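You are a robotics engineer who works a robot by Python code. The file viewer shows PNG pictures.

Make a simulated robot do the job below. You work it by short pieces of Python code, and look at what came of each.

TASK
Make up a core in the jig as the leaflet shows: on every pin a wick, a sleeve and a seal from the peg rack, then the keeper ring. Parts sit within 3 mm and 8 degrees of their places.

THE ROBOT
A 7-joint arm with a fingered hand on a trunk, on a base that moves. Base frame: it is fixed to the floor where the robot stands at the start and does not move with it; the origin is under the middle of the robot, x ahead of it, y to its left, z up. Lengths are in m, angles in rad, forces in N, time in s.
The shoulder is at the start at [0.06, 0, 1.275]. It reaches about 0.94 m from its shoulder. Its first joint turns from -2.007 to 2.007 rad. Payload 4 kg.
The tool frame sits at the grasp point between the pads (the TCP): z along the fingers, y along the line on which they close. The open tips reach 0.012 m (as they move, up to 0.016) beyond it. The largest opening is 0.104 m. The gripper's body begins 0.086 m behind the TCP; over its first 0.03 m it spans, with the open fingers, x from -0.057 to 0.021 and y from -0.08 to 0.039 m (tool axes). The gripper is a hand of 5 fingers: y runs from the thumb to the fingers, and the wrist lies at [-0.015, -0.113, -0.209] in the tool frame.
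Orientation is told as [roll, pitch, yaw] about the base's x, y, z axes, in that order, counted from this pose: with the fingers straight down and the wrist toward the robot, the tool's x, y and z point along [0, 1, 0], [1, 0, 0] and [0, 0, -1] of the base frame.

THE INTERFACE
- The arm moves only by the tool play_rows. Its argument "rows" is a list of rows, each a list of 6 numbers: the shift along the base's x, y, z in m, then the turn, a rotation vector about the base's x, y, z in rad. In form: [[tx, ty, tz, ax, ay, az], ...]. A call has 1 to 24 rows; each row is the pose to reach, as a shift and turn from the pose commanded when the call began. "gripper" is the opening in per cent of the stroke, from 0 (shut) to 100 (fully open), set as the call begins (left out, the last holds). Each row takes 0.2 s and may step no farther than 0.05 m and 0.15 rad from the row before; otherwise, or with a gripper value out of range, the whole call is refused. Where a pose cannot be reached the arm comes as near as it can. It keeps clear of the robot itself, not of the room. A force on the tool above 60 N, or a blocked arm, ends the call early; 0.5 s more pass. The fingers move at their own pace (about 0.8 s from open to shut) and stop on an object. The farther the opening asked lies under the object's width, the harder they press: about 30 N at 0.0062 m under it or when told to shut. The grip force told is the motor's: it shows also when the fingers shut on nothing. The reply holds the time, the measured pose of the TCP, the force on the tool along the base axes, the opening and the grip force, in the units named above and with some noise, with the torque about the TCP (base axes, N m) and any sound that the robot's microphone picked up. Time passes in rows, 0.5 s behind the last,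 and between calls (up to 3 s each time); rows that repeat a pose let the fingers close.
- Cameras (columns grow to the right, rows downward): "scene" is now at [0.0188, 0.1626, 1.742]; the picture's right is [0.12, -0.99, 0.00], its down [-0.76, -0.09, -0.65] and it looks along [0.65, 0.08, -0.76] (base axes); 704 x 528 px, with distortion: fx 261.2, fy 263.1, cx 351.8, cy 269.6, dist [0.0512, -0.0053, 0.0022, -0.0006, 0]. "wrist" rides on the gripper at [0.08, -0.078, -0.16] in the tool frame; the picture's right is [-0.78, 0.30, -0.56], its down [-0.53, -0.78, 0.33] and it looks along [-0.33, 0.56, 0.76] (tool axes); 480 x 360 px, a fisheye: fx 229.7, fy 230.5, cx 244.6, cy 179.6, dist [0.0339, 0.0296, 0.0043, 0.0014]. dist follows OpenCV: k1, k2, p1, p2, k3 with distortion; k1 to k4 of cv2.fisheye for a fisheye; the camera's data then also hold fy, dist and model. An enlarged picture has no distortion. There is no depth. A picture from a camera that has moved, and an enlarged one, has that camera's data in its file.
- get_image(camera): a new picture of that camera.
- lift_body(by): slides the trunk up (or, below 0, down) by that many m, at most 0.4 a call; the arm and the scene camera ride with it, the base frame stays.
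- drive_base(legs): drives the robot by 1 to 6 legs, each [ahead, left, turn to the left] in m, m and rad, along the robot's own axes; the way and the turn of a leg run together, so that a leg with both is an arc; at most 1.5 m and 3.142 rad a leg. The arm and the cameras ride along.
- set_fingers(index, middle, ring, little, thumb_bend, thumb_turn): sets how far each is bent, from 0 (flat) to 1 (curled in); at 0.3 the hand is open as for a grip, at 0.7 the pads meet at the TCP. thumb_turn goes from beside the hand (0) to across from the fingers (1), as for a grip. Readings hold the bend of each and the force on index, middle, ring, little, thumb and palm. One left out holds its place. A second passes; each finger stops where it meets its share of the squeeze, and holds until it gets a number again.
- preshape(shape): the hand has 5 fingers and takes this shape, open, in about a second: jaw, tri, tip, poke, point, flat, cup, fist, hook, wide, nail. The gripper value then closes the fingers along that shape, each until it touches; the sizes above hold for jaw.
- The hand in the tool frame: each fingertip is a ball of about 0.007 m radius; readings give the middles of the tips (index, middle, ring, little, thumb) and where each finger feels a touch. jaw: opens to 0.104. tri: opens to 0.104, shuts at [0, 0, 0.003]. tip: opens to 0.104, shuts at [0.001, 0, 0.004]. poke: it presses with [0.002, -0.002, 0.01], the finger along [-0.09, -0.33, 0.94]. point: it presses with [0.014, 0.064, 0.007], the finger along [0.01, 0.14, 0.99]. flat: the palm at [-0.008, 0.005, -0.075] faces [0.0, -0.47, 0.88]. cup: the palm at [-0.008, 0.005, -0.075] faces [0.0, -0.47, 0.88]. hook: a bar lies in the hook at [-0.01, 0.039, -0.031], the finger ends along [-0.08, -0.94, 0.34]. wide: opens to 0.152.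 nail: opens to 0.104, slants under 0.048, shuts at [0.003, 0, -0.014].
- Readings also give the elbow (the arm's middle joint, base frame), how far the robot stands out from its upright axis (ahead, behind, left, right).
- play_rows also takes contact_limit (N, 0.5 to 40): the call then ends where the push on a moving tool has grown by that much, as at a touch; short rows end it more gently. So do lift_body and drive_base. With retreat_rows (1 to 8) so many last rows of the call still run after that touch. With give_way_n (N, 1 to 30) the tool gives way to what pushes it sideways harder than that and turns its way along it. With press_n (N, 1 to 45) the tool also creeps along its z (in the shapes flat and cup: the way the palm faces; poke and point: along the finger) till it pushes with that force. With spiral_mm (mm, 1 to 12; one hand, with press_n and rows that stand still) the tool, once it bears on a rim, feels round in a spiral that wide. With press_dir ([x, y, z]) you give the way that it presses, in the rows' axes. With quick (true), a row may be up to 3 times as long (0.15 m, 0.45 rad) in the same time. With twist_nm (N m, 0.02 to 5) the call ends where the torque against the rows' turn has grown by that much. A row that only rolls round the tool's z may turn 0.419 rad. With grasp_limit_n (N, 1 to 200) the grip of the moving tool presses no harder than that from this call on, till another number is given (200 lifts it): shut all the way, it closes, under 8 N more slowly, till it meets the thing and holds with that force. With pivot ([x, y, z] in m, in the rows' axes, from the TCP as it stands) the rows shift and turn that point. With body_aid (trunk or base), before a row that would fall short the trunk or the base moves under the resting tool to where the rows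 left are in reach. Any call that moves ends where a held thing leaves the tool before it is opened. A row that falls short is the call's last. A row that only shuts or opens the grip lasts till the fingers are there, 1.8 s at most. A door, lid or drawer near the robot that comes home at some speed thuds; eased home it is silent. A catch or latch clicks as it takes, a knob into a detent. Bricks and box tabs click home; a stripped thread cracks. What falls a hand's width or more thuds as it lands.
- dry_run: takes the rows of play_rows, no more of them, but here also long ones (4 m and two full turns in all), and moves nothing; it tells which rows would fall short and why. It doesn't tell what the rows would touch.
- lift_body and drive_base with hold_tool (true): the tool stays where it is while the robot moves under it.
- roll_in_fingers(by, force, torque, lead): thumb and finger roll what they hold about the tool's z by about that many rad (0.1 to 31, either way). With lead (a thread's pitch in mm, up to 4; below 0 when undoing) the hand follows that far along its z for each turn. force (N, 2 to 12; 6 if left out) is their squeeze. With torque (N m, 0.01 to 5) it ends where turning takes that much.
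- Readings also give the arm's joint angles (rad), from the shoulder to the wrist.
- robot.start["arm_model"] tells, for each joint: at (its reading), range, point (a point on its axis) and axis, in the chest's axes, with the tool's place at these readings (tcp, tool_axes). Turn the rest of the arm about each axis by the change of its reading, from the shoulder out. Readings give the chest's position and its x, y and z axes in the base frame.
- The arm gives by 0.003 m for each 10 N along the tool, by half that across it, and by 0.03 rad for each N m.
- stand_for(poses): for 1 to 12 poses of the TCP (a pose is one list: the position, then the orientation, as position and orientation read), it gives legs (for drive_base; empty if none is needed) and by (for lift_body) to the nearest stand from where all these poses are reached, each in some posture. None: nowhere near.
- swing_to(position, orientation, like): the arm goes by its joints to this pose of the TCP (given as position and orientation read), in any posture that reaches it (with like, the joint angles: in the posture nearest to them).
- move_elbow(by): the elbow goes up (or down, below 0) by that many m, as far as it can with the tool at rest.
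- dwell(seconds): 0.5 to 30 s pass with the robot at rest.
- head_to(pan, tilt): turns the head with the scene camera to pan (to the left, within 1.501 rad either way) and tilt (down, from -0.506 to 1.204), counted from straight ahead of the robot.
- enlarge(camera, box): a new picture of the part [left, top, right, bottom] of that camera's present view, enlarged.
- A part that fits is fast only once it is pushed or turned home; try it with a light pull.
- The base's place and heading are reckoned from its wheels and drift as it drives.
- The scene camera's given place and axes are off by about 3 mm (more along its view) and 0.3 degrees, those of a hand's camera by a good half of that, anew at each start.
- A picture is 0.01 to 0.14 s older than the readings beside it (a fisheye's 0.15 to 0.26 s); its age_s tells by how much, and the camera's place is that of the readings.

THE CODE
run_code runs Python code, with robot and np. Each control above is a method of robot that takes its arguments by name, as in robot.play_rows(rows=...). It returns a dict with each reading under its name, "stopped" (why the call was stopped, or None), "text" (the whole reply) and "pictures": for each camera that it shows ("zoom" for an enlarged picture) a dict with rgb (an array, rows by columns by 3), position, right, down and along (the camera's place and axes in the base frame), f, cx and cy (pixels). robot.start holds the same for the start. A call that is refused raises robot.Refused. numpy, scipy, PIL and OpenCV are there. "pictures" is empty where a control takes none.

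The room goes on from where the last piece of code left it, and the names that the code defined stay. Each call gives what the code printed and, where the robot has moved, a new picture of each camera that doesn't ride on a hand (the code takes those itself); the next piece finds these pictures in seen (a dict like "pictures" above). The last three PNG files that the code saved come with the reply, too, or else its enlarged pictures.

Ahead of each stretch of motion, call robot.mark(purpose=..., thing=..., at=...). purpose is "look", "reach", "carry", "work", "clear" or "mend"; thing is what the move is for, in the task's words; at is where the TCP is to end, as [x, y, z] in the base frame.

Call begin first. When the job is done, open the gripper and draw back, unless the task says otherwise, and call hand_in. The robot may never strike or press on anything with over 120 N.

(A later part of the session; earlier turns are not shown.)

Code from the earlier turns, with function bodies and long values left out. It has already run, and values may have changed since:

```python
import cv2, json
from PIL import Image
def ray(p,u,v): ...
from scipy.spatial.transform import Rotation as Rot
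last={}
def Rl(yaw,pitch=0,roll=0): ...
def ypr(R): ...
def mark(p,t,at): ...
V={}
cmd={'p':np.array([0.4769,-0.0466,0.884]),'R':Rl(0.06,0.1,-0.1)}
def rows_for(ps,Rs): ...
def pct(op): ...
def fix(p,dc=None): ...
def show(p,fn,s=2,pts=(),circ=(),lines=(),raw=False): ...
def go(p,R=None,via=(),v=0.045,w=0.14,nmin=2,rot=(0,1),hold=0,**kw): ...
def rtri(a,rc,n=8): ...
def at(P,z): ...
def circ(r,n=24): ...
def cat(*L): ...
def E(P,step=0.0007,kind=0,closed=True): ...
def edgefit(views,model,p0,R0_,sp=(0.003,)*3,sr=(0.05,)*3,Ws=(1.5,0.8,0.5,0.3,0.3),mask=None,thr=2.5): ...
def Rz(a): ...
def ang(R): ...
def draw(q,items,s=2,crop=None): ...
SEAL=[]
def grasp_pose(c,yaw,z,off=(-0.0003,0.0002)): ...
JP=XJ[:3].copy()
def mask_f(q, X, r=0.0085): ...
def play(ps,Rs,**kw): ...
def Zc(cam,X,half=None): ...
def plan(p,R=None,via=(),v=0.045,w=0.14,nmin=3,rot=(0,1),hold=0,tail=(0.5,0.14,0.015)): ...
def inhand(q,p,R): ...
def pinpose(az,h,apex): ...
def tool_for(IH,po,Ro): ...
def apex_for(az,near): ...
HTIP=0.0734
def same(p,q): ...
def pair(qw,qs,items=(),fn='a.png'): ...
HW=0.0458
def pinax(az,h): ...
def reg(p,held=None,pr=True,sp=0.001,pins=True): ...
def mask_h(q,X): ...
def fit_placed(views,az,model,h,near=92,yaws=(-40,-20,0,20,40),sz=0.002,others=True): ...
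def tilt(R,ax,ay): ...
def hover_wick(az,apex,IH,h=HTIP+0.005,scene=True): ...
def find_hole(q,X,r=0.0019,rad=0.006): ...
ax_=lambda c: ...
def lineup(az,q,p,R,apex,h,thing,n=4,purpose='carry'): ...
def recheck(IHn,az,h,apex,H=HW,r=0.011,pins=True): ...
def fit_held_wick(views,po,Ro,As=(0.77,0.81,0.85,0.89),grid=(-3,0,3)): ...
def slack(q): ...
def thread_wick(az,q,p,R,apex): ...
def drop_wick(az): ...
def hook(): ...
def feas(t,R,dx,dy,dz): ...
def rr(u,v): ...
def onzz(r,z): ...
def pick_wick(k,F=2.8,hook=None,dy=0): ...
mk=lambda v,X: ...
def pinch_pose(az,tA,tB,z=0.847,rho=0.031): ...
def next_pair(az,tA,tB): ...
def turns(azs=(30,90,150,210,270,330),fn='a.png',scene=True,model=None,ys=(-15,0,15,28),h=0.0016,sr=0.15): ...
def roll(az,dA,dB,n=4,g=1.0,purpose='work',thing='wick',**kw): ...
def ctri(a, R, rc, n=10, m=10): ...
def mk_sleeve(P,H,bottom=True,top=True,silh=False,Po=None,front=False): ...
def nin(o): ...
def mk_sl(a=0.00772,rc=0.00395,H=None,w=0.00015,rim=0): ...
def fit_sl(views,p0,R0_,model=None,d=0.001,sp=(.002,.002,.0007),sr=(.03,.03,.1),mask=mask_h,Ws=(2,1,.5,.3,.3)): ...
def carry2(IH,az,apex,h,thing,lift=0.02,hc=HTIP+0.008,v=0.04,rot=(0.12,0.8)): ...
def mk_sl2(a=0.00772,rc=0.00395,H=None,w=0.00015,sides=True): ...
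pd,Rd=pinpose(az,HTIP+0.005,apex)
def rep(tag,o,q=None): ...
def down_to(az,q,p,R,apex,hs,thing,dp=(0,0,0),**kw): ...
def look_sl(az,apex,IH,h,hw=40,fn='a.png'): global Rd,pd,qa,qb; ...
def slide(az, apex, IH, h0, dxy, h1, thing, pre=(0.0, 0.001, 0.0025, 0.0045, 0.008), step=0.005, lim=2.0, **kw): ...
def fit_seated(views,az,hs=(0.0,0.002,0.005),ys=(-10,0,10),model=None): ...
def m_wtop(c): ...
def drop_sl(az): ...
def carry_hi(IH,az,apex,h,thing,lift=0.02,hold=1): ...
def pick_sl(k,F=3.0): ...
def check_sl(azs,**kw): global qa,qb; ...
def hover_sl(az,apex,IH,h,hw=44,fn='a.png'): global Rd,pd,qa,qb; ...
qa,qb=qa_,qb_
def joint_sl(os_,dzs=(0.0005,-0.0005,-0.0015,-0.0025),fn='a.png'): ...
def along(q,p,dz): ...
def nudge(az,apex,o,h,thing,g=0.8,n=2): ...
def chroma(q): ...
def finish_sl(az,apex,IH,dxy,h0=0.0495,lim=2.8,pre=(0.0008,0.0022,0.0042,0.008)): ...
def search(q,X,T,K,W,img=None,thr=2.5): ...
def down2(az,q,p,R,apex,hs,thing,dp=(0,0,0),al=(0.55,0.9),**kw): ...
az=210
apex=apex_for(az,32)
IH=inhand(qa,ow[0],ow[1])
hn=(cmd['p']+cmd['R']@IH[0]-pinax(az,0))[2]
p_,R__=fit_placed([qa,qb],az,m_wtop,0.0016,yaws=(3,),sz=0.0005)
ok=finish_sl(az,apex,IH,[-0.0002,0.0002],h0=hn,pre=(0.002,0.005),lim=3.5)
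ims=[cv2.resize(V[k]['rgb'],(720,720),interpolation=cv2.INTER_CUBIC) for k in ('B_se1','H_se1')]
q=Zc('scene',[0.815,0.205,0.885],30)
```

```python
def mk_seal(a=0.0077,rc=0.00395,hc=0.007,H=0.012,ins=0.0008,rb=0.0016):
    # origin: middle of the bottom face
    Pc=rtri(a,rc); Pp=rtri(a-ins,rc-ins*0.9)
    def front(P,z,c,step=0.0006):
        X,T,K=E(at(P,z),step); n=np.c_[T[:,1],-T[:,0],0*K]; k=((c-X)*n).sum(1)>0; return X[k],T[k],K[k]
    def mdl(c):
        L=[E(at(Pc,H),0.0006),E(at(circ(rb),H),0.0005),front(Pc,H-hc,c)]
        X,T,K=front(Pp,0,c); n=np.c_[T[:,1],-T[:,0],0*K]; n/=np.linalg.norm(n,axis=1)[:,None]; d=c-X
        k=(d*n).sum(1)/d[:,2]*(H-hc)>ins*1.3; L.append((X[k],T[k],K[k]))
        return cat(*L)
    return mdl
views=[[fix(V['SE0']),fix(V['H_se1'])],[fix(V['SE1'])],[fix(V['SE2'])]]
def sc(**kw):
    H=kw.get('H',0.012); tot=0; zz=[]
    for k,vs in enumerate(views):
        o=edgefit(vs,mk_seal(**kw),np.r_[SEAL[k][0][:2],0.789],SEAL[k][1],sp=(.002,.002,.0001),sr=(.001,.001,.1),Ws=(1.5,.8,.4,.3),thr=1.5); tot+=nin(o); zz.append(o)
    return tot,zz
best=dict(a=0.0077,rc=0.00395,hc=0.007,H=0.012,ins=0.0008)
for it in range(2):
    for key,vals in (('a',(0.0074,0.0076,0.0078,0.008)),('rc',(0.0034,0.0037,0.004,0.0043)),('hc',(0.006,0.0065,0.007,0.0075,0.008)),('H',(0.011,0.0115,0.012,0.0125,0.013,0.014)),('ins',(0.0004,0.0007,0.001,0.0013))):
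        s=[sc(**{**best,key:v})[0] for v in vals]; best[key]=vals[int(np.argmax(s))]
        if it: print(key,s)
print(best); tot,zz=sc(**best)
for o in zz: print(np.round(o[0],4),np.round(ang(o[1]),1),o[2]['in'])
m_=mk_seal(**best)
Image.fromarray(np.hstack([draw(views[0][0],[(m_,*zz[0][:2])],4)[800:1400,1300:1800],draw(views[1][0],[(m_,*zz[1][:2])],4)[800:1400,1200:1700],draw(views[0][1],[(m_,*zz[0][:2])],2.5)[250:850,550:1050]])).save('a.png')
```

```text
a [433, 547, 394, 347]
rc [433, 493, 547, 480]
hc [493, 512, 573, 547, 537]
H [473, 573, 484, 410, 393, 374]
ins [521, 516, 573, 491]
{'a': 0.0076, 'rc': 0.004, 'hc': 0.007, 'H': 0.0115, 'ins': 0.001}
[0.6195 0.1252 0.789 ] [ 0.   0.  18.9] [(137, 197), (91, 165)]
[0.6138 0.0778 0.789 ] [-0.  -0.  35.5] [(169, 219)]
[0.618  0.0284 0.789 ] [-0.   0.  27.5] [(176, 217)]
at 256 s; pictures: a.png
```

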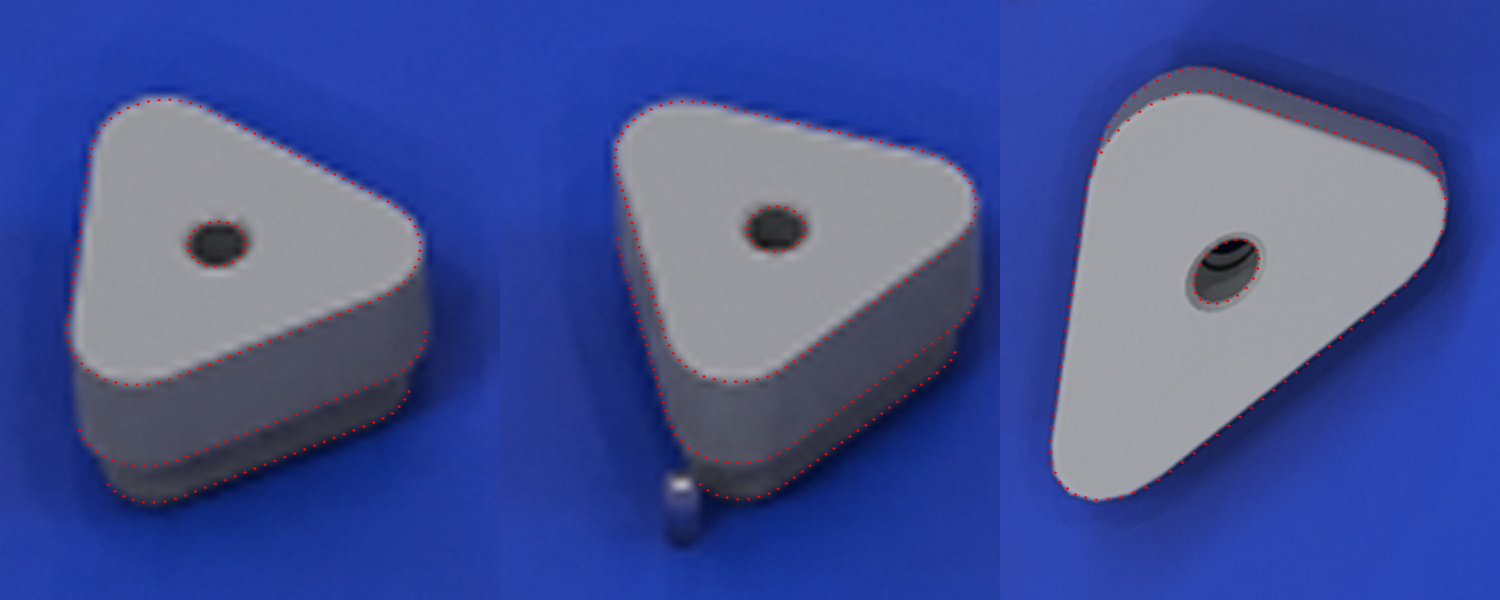

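```python
HE=0.0116; mse=mk_seal(0.0076,0.004,0.007,HE,0.001)
def chain(poses):
    p0,R0_=cmd['p'],cmd['R']; ps=[];Rs=[]; y0=ypr(R0_)[0]
    for p,y in poses:
        n=int(max(1,np.ceil(abs(y-y0)/25))); 
        for s in np.arange(1,n+1)/n: ps.append(p0+(np.array(p)-p0)*s); Rs.append(Rl(y0+(y-y0)*s))
        p0,y0=np.array(p),y
    return robot.dry_run(rows=rows_for(ps,Rs))['text'].split('\n')[0][:330]
for a,y in ((150,152),(210,212),(330,-28),(270,-88),(210,-148)):
    print(a,y,chain([([0.56,0,0.90],y*0.5),(pinax(a,0.085),y),(pinax(a,0.07),y)]))
for k in range(6):
    ap=ang(SEAL[k][1])[2]
    for d in (60,-60,180): print(k,round(ap+d),chain([(np.r_[SEAL[k][0][:2],0.88],ap+d),(np.r_[SEAL[k][0][:2],0.802],ap+d)])[:70])
q=fix(V['SE1']); print(onzz(ray(q,88+(714-480)*1.1,306*1.1),0.789), onzz(ray(q,88+(714-480)*1.1,291*1.1),0.794))
```

```text
150 152 every row is in reach
210 212 every row is in reach
330 -28 every row is in reach
270 -88 every row is in reach
210 -148 every row is in reach
0 79 every row is in reach
0 -41 every row is in reach
0 199 would fall short: row 7, 8 (row 7: joint 6, 7 at its end (1 is at the 
1 95 every row is in reach
1 -25 every row is in reach
1 215 every row is in reach
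2 88 every row is in reach
2 -32 every row is in reach
2 208 would fall short: row 7, 8 (row 7: joint 6, 7 at its end (1 is at the 
3 76 every row is in reach
3 -44 every row is in reach
3 196 would fall short: row 7, 8 (row 7: joint 6, 7 at its end (1 is at the 
4 61 every row is in reach
4 -59 every row is in reach
4 181 would fall short: row 6, 7 (row 6: joint 6, 7 at its end (1 is at the 
5 35 every row is in reach
5 -85 every row is in reach
5 155 would fall short: row 5 (row 5: joint 6 at its end (1 is at the should
[0.6014 0.0847 0.789 ] [0.602  0.0845 0.794 ]
at 256 s; pictures: scene
```

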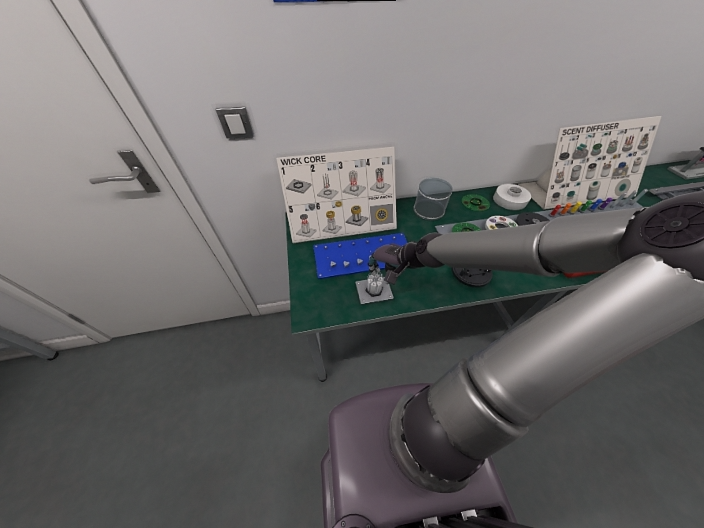

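```python
NE=np.array([-0.0002,0.0015]); ZE=0.8013
def seal_views(X,hw=22,hs=8): return fix(Zc('wrist',X,hw)),fix(Zc('scene',X,hs))
def reach_seal(k,dy,dxy=(0,0),hold=2):
    yaw=ang(SEAL[k][1])[2]+dy; t,R=grasp_pose(SEAL[k][0],yaw,ZE,NE+dxy); p0=cmd['p'].copy(); u=(t-p0)[:2]/np.linalg.norm((t-p0)[:2])
    big=abs(Rot.from_matrix(R@cmd['R'].T).magnitude())>1.2
    via=([p0+[0,0,0.891-p0[2]]] if p0[2]<0.886 else [])+[np.r_[p0[:2]+u*0.065,0.893],np.r_[t[:2]-u*0.004,0.835],t+[0,0,0.016]]
    ps,Rs=plan(t,R,via=via,rot=(0.05 if p0[2]>=0.886 else 0.12,0.8),v=0.04,w=0.149,hold=hold)
    mark('reach','seal',t)
    if len(ps)>24:
        n=len(ps)-20; d=robot.dry_run(rows=rows_for(ps[n-1:],Rs[n-1:]))['text']
        if not d.startswith('every'): raise Exception(d)
        play(ps[:n],Rs[:n],gripper=pct(0.025)); ps,Rs=ps[n:],Rs[n:]
    d=robot.dry_run(rows=rows_for(ps,Rs))['text']
    if not d.startswith('every'): raise Exception(d)
    play(ps,Rs,gripper=pct(0.025))
    return see_seal(k,dy)
def see_seal(k,dy):
    global qa,qb
    c=np.r_[SEAL[k][0][:2],0.789]; qa,qb=seal_views(c+[0,0,0.008])
    o=fit_sl([qa],c,SEAL[k][1],mse,sp=(.002,.002,.001),sr=(.005,.005,.1),mask=mask_f); IH=inhand(qa,o[0],o[1])
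    print('seal foot in tool',np.round(IH[0]*1000,1),'yaw',np.round(ang(o[1])[2]+dy-ypr(cmd['R'])[0],1),o[2]['in'],'sd',np.round(o[2]['sd'],2)); pair(qa,qb,[(mse,o[0],o[1])]); return o
k=5; o=reach_seal(k,60); print(last['fingertips'])
```

```text
t 259.1 tcp [ 0.625  -0.1409  0.8033] [34.26  0.11  0.11] err [ 2.7 -0.7  2. ] F [ 0.1  0.2 -0.2] open 0.025 ff [0.0, 0.1, 0.0]
seal foot in tool [ 1.   0.2 13.3] yaw 0.3 [(163, 178)] sd [0.3  0.08 0.46 0.27 0.24 0.46]
[[0.0092, 0.02, 0.0036], [-0.0081, 0.0189, 0.0038], [-0.0247, -0.0074, -0.0564], [-0.0359, -0.0083, -0.062], [-0.0002, -0.0204, 0.0023]]
at 259 s; pictures: scene, a.png
```

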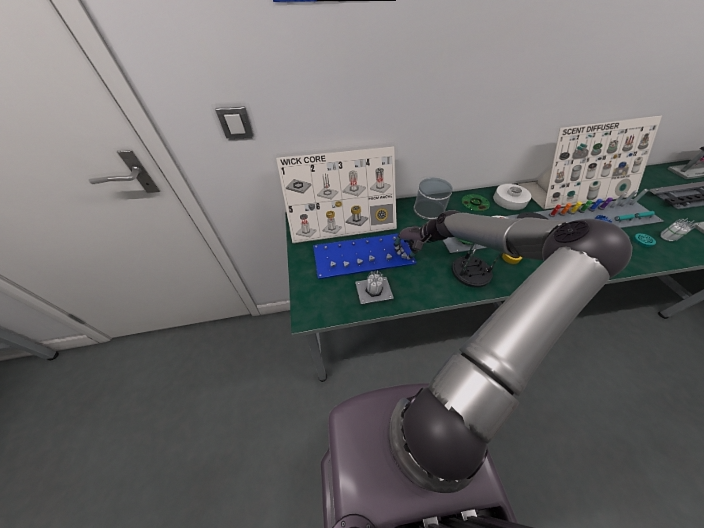

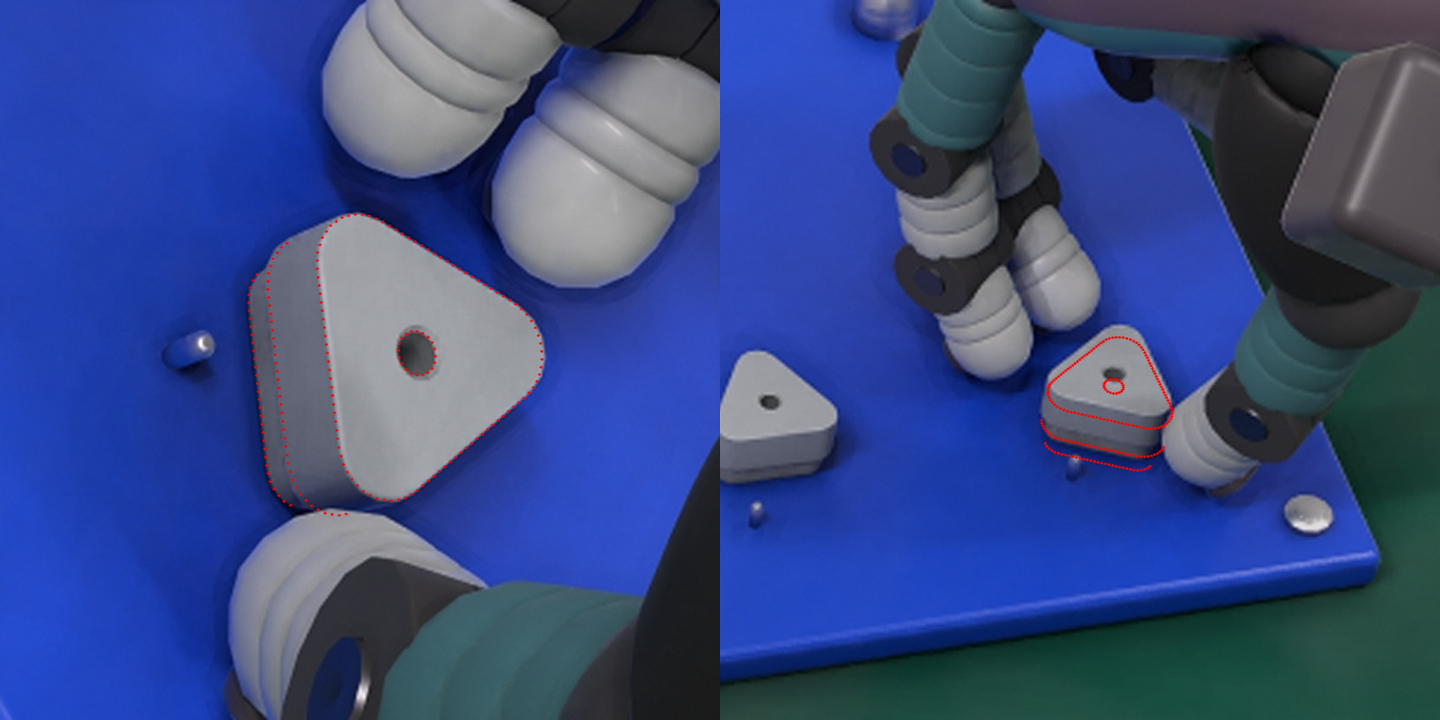

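```python
def grip_seal(k,o,F=3.0,g=0.6,zt=0.012):
    global qa,qb
    IH=inhand(qa,o[0],o[1]); e=IH[0]-np.r_[0.0001,NE[1],zt]; d=cmd['R']@(e*[g,g,0.7])
    if np.linalg.norm(e)<0.0009: d*=0
    mark('reach','seal',cmd['p']+d); play([cmd['p']+d]*3,[cmd['R']]*3,gripper=0,grasp_limit_n=F); print([last['fingertips'][i] for i in (0,1,4)])
    qa,qb=seal_views(o[0]+[0,0,0.008]); p0=cmd['p']+cmd['R']@np.r_[0,NE[1],zt]
    o=fit_sl([qa],p0,o[1],mse,sp=(.002,.002,.001),sr=(.03,.03,.1),mask=mask_f); IH=inhand(qa,o[0],o[1])
    print('held',np.round(IH[0]*1000,1),'turn',np.round(ang(o[1]),1),o[2]['in'],'sd',np.round(o[2]['sd'],2)); pair(qa,qb,[(mse,o[0],o[1])]); return IH
IH=grip_seal(k,o)
```

```text
t 260.3 tcp [ 0.6233 -0.1404  0.8019] [34.26  0.11  0.11] err [ 1.9 -0.2  1.5] F [0.  0.1 0.6] open 0.0111 ff [1.9, 0.2, 1.7]
  > touch: [[0.0079, 0.0086, 0.0035], -, -, -, [0.0039, -0.0078, 0.0033]]
[[0.0089, 0.0156, 0.0033], [-0.0082, 0.0093, 0.0025], [0.0002, -0.0141, 0.0028]]
held [ 4.1  0.7 11.6] turn [  0.4   0.6 -43.2] [(101, 151)] sd [0.44 0.16 0.61 1.18 0.84 0.98]
at 260 s; pictures: scene, a.png
```

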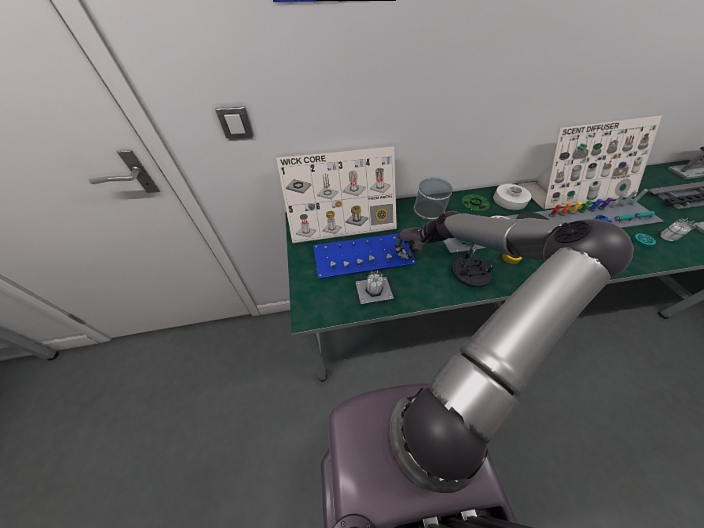

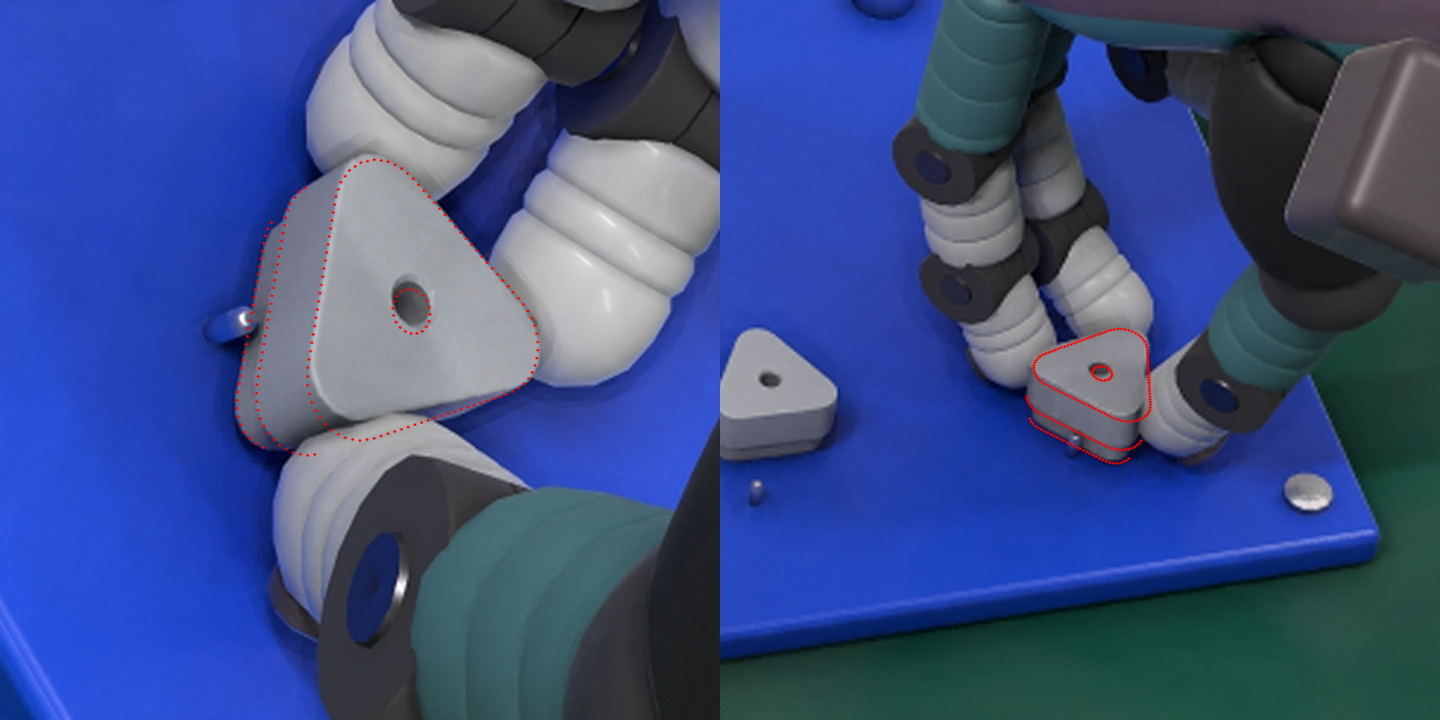

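```python
Rn=qa['R']@IH[1]; ap=ang(Rn)[2]; c=qa['tcp']+qa['R']@IH[0]; print(c,ap)
R_=Rl(ap+60); t=np.r_[c[:2],cmd['p'][2]]-R_@np.r_[0.0001,NE[1],0]
ps,Rs=plan(t,R_,hold=1); mark('mend','seal',t)
play([cmd['p']]*2+ps,[cmd['R']]*2+Rs,gripper=pct(0.026))
SEAL[5]=(np.r_[c[:2],0.8006],Rz(ap)); o=see_seal(5,60); print([last['fingertips'][i] for i in (0,1,4)])
```

```text
[ 0.6196 -0.1365  0.7888] -43.190598696589966
t 263.0 tcp [ 0.6183 -0.1364  0.8005] [16.67  0.06  0.17] err [0.1 0.6 0.1] F [-0.4  0.4  0.3] open 0.0249 ff [0.0, 0.0, 0.0]
seal foot in tool [ 0.4  0.2 11.6] yaw -7.4 [(147, 192)] sd [0.27 0.16 0.44 0.26 0.25 0.45]
[[0.0089, 0.0197, 0.0037], [-0.0082, 0.0195, 0.0039], [-0.0018, -0.0208, 0.003]]
at 263 s; pictures: scene, a.png
```

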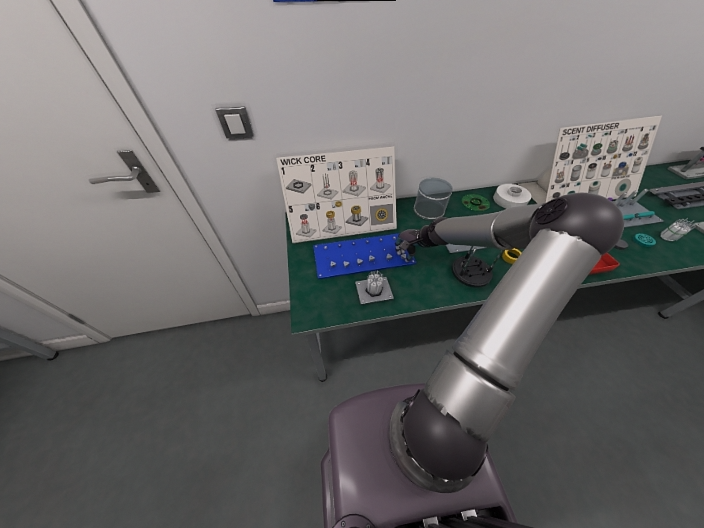

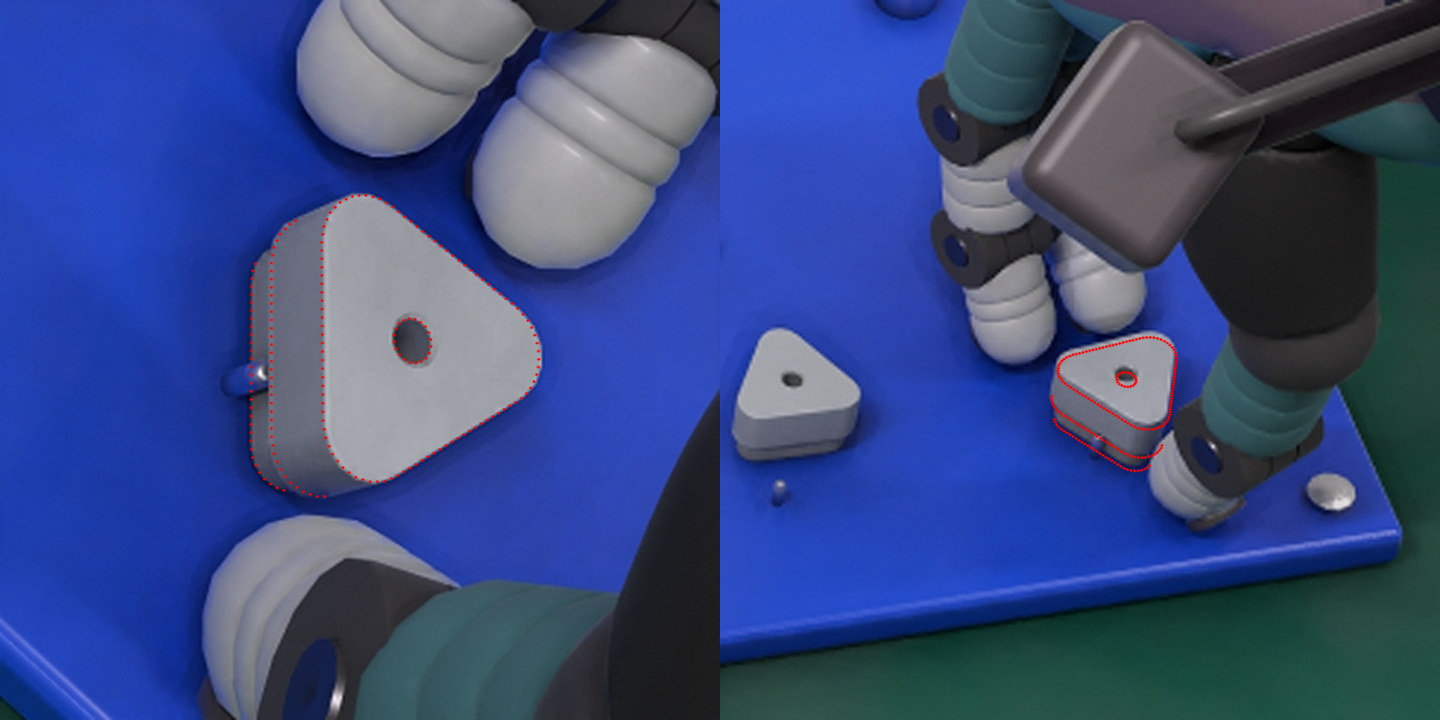

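```python
ap=ang(o[1])[2]; R_=Rl(ap+60); t=np.r_[o[0][:2],cmd['p'][2]]-R_@np.r_[0.0001,NE[1]-0.0003,0]
mark('mend','seal',t); go(t,R_)
SEAL[5]=(np.r_[o[0][:2],0.8006],Rz(ap)); o=see_seal(5,60)
def close_seal(o,op=0.0162,F=6.0,zt=0.0116,d=np.zeros(3)):
    global qa,qb
    mark('reach','seal',cmd['p']+d); play([cmd['p']+d]*2,[cmd['R']]*2,gripper=pct(op),grasp_limit_n=F); print([last['fingertips'][i] for i in (0,1,4)])
    qa,qb=seal_views(o[0]+[0,0,0.008]); p0=cmd['p']+cmd['R']@np.r_[0,NE[1],zt]
    o=fit_sl([qa],p0,o[1],mse,sp=(.002,.002,.001),sr=(.03,.03,.1),mask=mask_f); IH=inhand(qa,o[0],o[1])
    print('held',np.round(IH[0]*1000,1),'turn',np.round(ang(o[1]),1),o[2]['in'],'sd',np.round(o[2]['sd'],2)); pair(qa,qb,[(mse,o[0],o[1])]); return IH
e=inhand(qa,o[0],o[1])[0]
if abs(e[0]-0.0001)<0.0012: IH=close_seal(o)
```

```text
t 264.1 tcp [ 0.6164 -0.1365  0.8006] [9.45 0.34 0.06] err [-0.7  0.4  0.2] F [1.1 0.5 1.6] open 0.0257 ff [1.5, 0.0, 0.0]
  > touch: [[0.0105, 0.0213, 0.0116], -, -, -, -]
seal foot in tool [-1.4  1.3 11.3] yaw -0.5 [(163, 189)] sd [0.25 0.19 0.44 0.26 0.26 0.44]
at 264 s; pictures: scene, a.png
```

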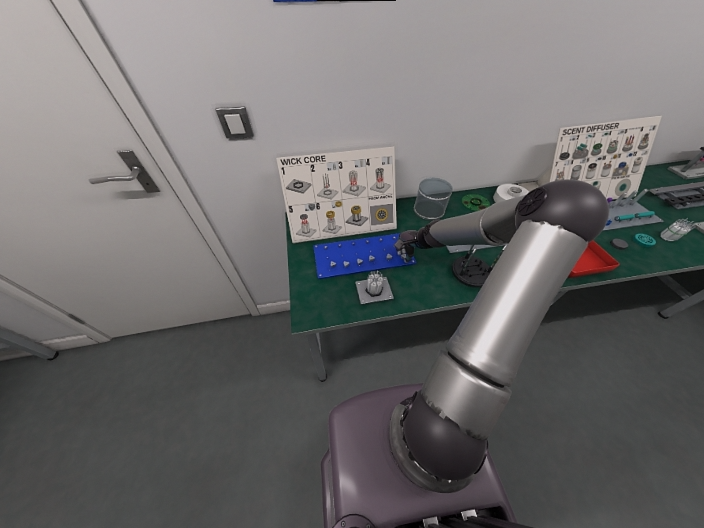

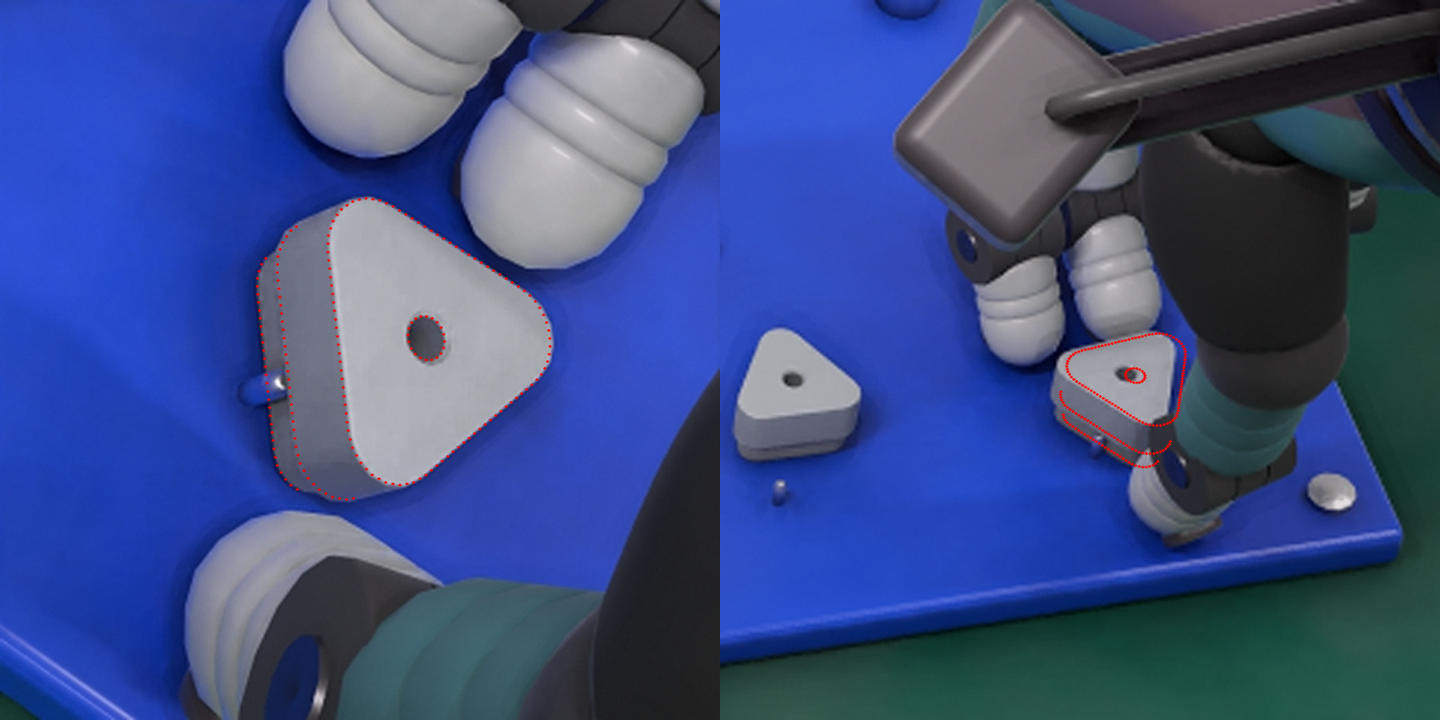

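```python
t=cmd['p']+cmd['R']@np.array([-0.0005,0,-0.0008]); mark('mend','seal',t); play([t]*2,[cmd['R']]*2)
o=see_seal(5,60); e=inhand(qa,o[0],o[1])[0]
if abs(e[0])<0.0013: IH=close_seal(o,zt=e[2])
```

```text
t 265.1 tcp [ 0.6166 -0.1373  0.8007] [9.45 0.46 0.06] err [-0.6  0.  -0.5] F [ 0.5  0.7 -0.2] open 0.0249 ff [0.3, 0.0, 0.0]
seal foot in tool [-0.3  2.8 11.5] yaw -0.2 [(164, 195)] sd [0.25 0.18 0.44 0.26 0.26 0.44]
t 266.4 tcp [ 0.6167 -0.1372  0.8008] [9.45 0.46 0.06] err [-0.6  0.1 -0.4] F [ 0.4  0.1 -0.1] open 0.0163 ff [0.9, 1.7, 2.4]
  > touch: [[0.0072, 0.0071, 0.0033], [-0.0069, 0.01, 0.004], -, -, [-0.0021, -0.0096, 0.0029]]
[[0.0091, 0.0124, 0.0034], [-0.0093, 0.0147, 0.0038], [0.0, -0.0146, 0.0035]]
held [-1.9  2.  11.7] turn [ -0.7   1.  -39.2] [(103, 115)] sd [0.35 0.32 0.58 0.71 0.91 0.95]
at 266 s; pictures: scene, a.png
```

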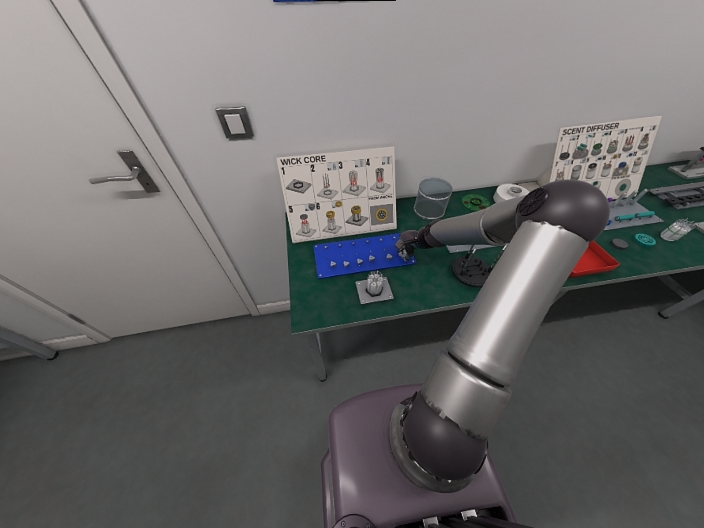

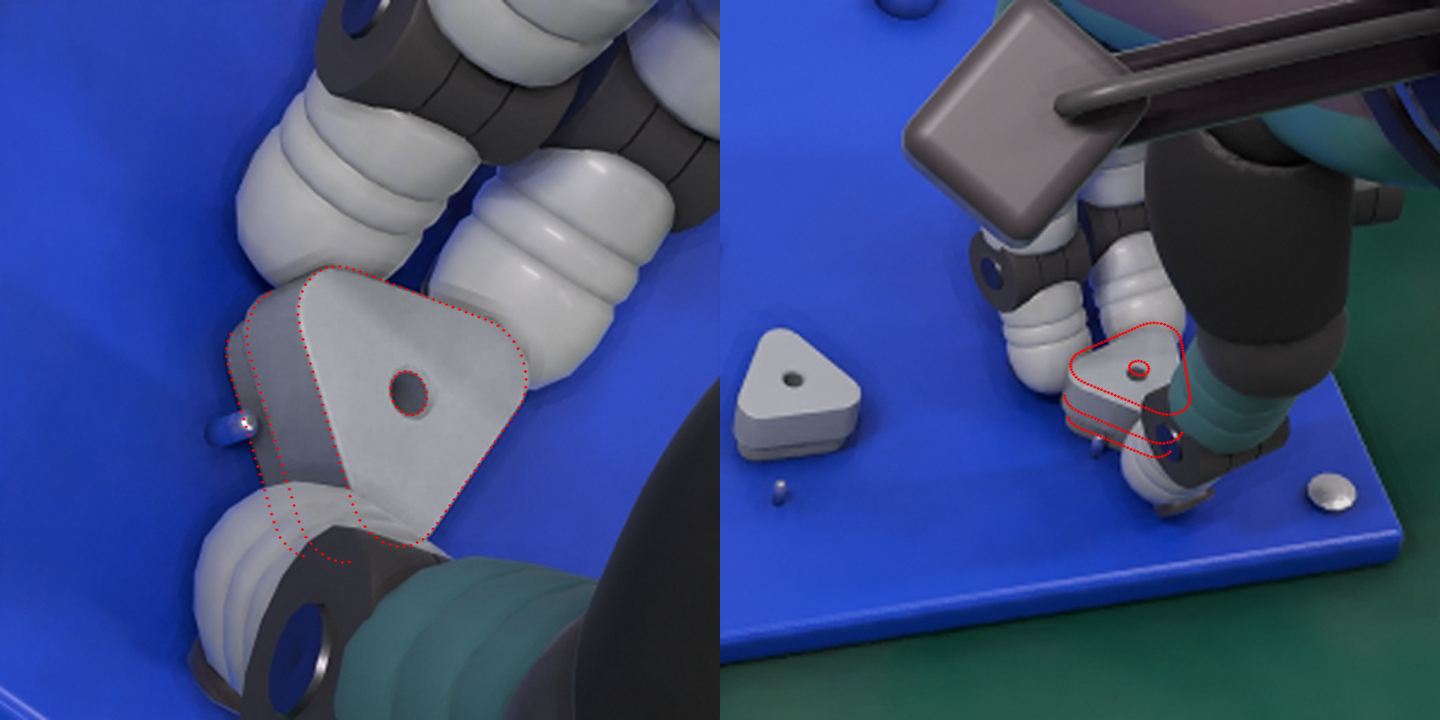

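```python
po,Ro=cmd['p']+cmd['R']@IH[0],cmd['R']@IH[1]
qa,qb=seal_views(po+[0,0,0.008]); o=fit_sl([qa],po,Ro,mse,d=0.0005,sp=(.002,.002,.0005),sr=(.03,.03,.1),mask=mask_f)
print(np.round(inhand(qa,o[0],o[1])[0]*1000,1),np.round(ang(o[1]),1),o[2]['in']); pair(qa,qb,[(mse,o[0],o[1])])
print(robot.get_image(camera='scene')['text'][:200])
```

```text
[-1.9  2.  11.8] [ -1.1   1.2 -38.8] [(104, 114)]
taken
at 266 s; pictures: a.png
```

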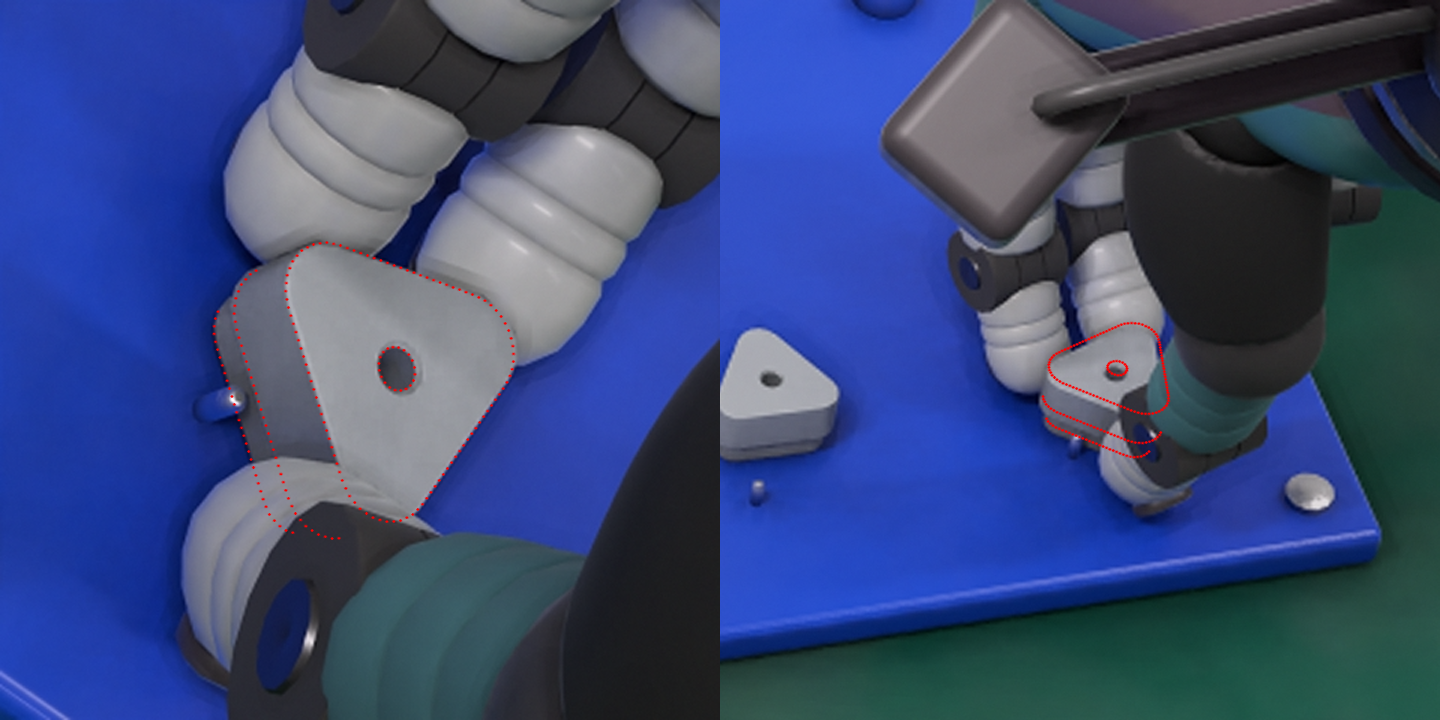

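```python
t=cmd['p']+[0.0005,0,0.010]; mark('carry','seal',t); go(t,hold=1); print([last['fingertips'][i] for i in (0,1,4)])
po,Ro=cmd['p']+cmd['R']@IH[0],cmd['R']@IH[1]
qa,qb=seal_views(po+[0,0,0.008]); o=fit_sl([qa],po,Ro,mse,d=0.0005,sp=(.002,.002,.0005),sr=(.05,.05,.1),mask=mask_f)
print(np.round(inhand(qa,o[0],o[1])[0]*1000,1),np.round(ang(o[1]),1),o[2]['in']); pair(qa,qb,[(mse,o[0],o[1])])
```

```text
t 268.1 tcp [ 0.6176 -0.1378  0.8112] [9.45 0.46 0.06] err [-0.1 -0.5  0. ] F [-0.3  0.3 -0.5] open 0.0167 ff [0.2, 0.7, 0.9]
  > touch: [-, [-0.0073, 0.0091, 0.0034], -, -, [-0.0015, -0.01, 0.0028]]
[[0.0089, 0.0141, 0.0033], [-0.0093, 0.0147, 0.0038], [0.0002, -0.0161, 0.0028]]
[-1.8  0.8 11.9] [ -2.6   1.8 -39.8] [(119, 134)]
at 268 s; pictures: scene, a.png
```

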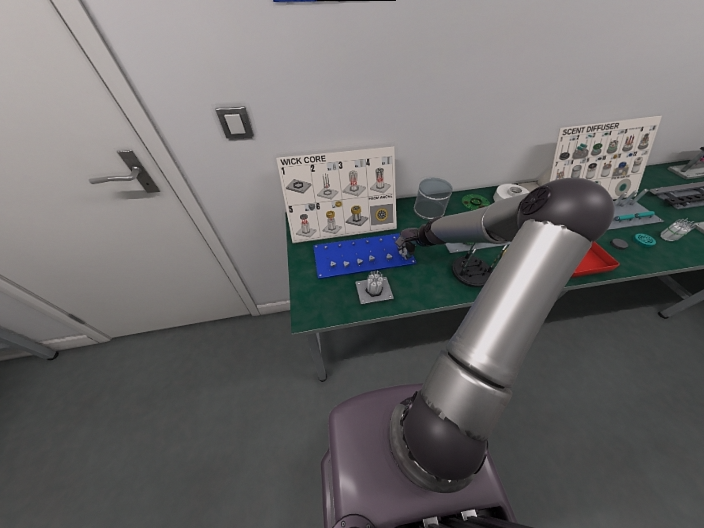

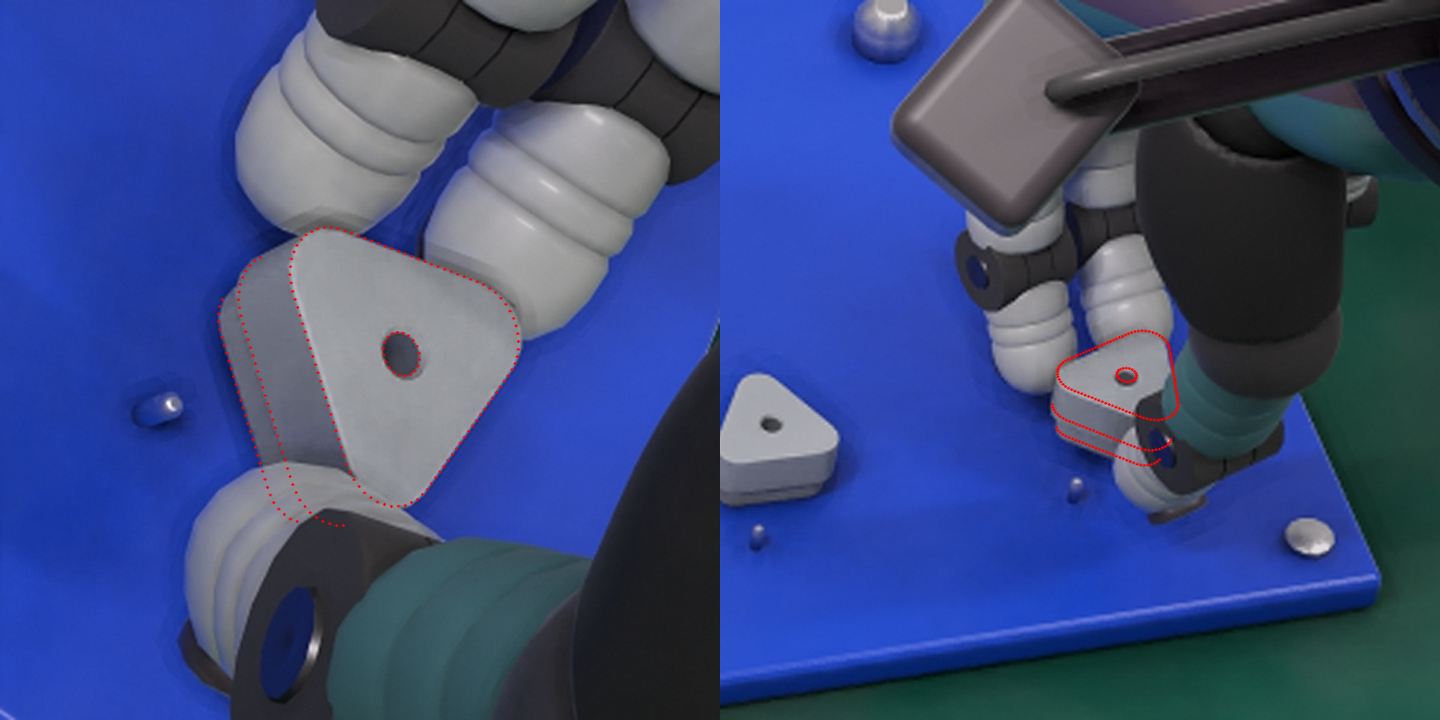

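```python
def carry_seal(IH,az,apex,h,lift=0.012,hold=2):
    t,Rt=tool_for(IH,*pinpose(az,h,apex)); p0=cmd['p'].copy(); u=(t-p0)[:2]/np.linalg.norm((t-p0)[:2])
    via=([p0+[0,0,lift]] if lift else [])+[np.r_[t[:2]-u*0.06,t[2]+0.006],np.r_[t[:2]-u*0.004,t[2]+0.009],t+[0,0,0.005]]
    ps,Rs=plan(t,Rt,via=via,v=0.034,rot=(0.1,0.8),w=0.149,hold=hold)
    d=robot.dry_run(rows=rows_for(ps,Rs))['text']
    if not d.startswith('every'): raise Exception(d)
    mark('carry','seal',t); return play(ps,Rs)
def repe(tag,o): print(tag,'foot off',np.round((o[0]-pd)*1000,2),np.round(ang(o[1]@Rd.T),1),o[2]['in'],'in tool',np.round(inhand(qa,o[0],o[1])[0]*1000,1))
def hover_seal(az,apex,IH,h,fn='a.png',scene=True):
    global pd,Rd,qa,qb
    po=cmd['p']+cmd['R']@IH[0]; held=(po,po+[0,0,HE],0.012)
    qw=reg(Zc('wrist',JP+[0,0,0.025],58),held,pins=True); qw['tcp'],qw['R']=qw['tcp_true'],qw['R_true']
    qa=same(Zc('wrist',po+[0,0,0.002],24),qw); qb=fix(Zc('scene',po,8))
    if scene:
        try: qb=same(qb,reg(Zc('scene',JP+[0,0,0.025],30),held,pins=True,pr=False)); qb['tcp'],qb['R']=qw['tcp'],qw['R']
        except Exception: scene=False
    po,Ro=qa['tcp']+qa['R']@IH[0],qa['R']@IH[1]; pd,Rd=pinpose(az,h,apex)
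    ow=fit_sl([qa],po,Ro,mse,d=0.0006,sp=(.002,.002,.0002),sr=(.05,.05,.1),mask=mask_f); repe('w',ow); os_=None
    if scene:
        try:
            os_=fit_sl([qb],ow[0],ow[1],mse,d=0.0006,sp=(.002,.002,.0001),sr=(.005,.005,.02),mask=mask_h,Ws=(1.2,.6,.3,.3)); repe('s',os_)
            repe('j',fit_sl([qa,qb],ow[0],ow[1],mse,d=0.0003,sp=(.002,.002,.002),sr=(.05,.05,.1),mask=mask_h,Ws=(1,.6,.3,.3)))
        except Exception: pass
    tipm=lambda c: E(at(circ(0.001),0),0.0004)
    pair(qa,qb,[(mse,ow[0],ow[1]),(tipm,pinax(az,HTIP-0.001),np.eye(3))]+[(tipm,pinax(a,HTIP-0.001),np.eye(3)) for a in range(30,360,60)],fn); return ow,os_
IH=inhand(qa,o[0],o[1]); az=30; apex=apex_for(az,-28)
carry_seal(IH,az,apex+2,HTIP+0.004,lift=0); ow,os_=hover_seal(az,apex,IH,HTIP+0.004)
```

```text
t 271.0 tcp [0.5086 0.009  0.8875] [23.38 -1.83  0.11] err [ 0.6 -0.2 -0.1] F [-0.4  0.2  0.5] open 0.0143 ff [0.0, 0.7, 0.9]
  > touch: [-, [-0.0066, 0.0092, 0.004], -, -, [-0.0018, -0.0103, 0.003]]
reg wrist [ 0.56  0.99 -0.6 ] [ 0.06  0.01 -0.04] [(261, 332)]
w foot off [ 0.54  0.58 -0.61] [-0.8 -1.5  5. ] [(102, 129)] in tool [-2.1  0.6 11.9]
s foot off [ 0.58 -0.12 -0.61] [-0.8 -1.6  4.8] [(28, 86)] in tool [-2.7  0.4 11.9]
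j foot off [ 1.03  0.19 -1.19] [-1.7 -1.7  5.1] [(107, 114), (4, 91)] in tool [-2.6  0.9 12.5]
at 271 s; pictures: scene, a.png
```

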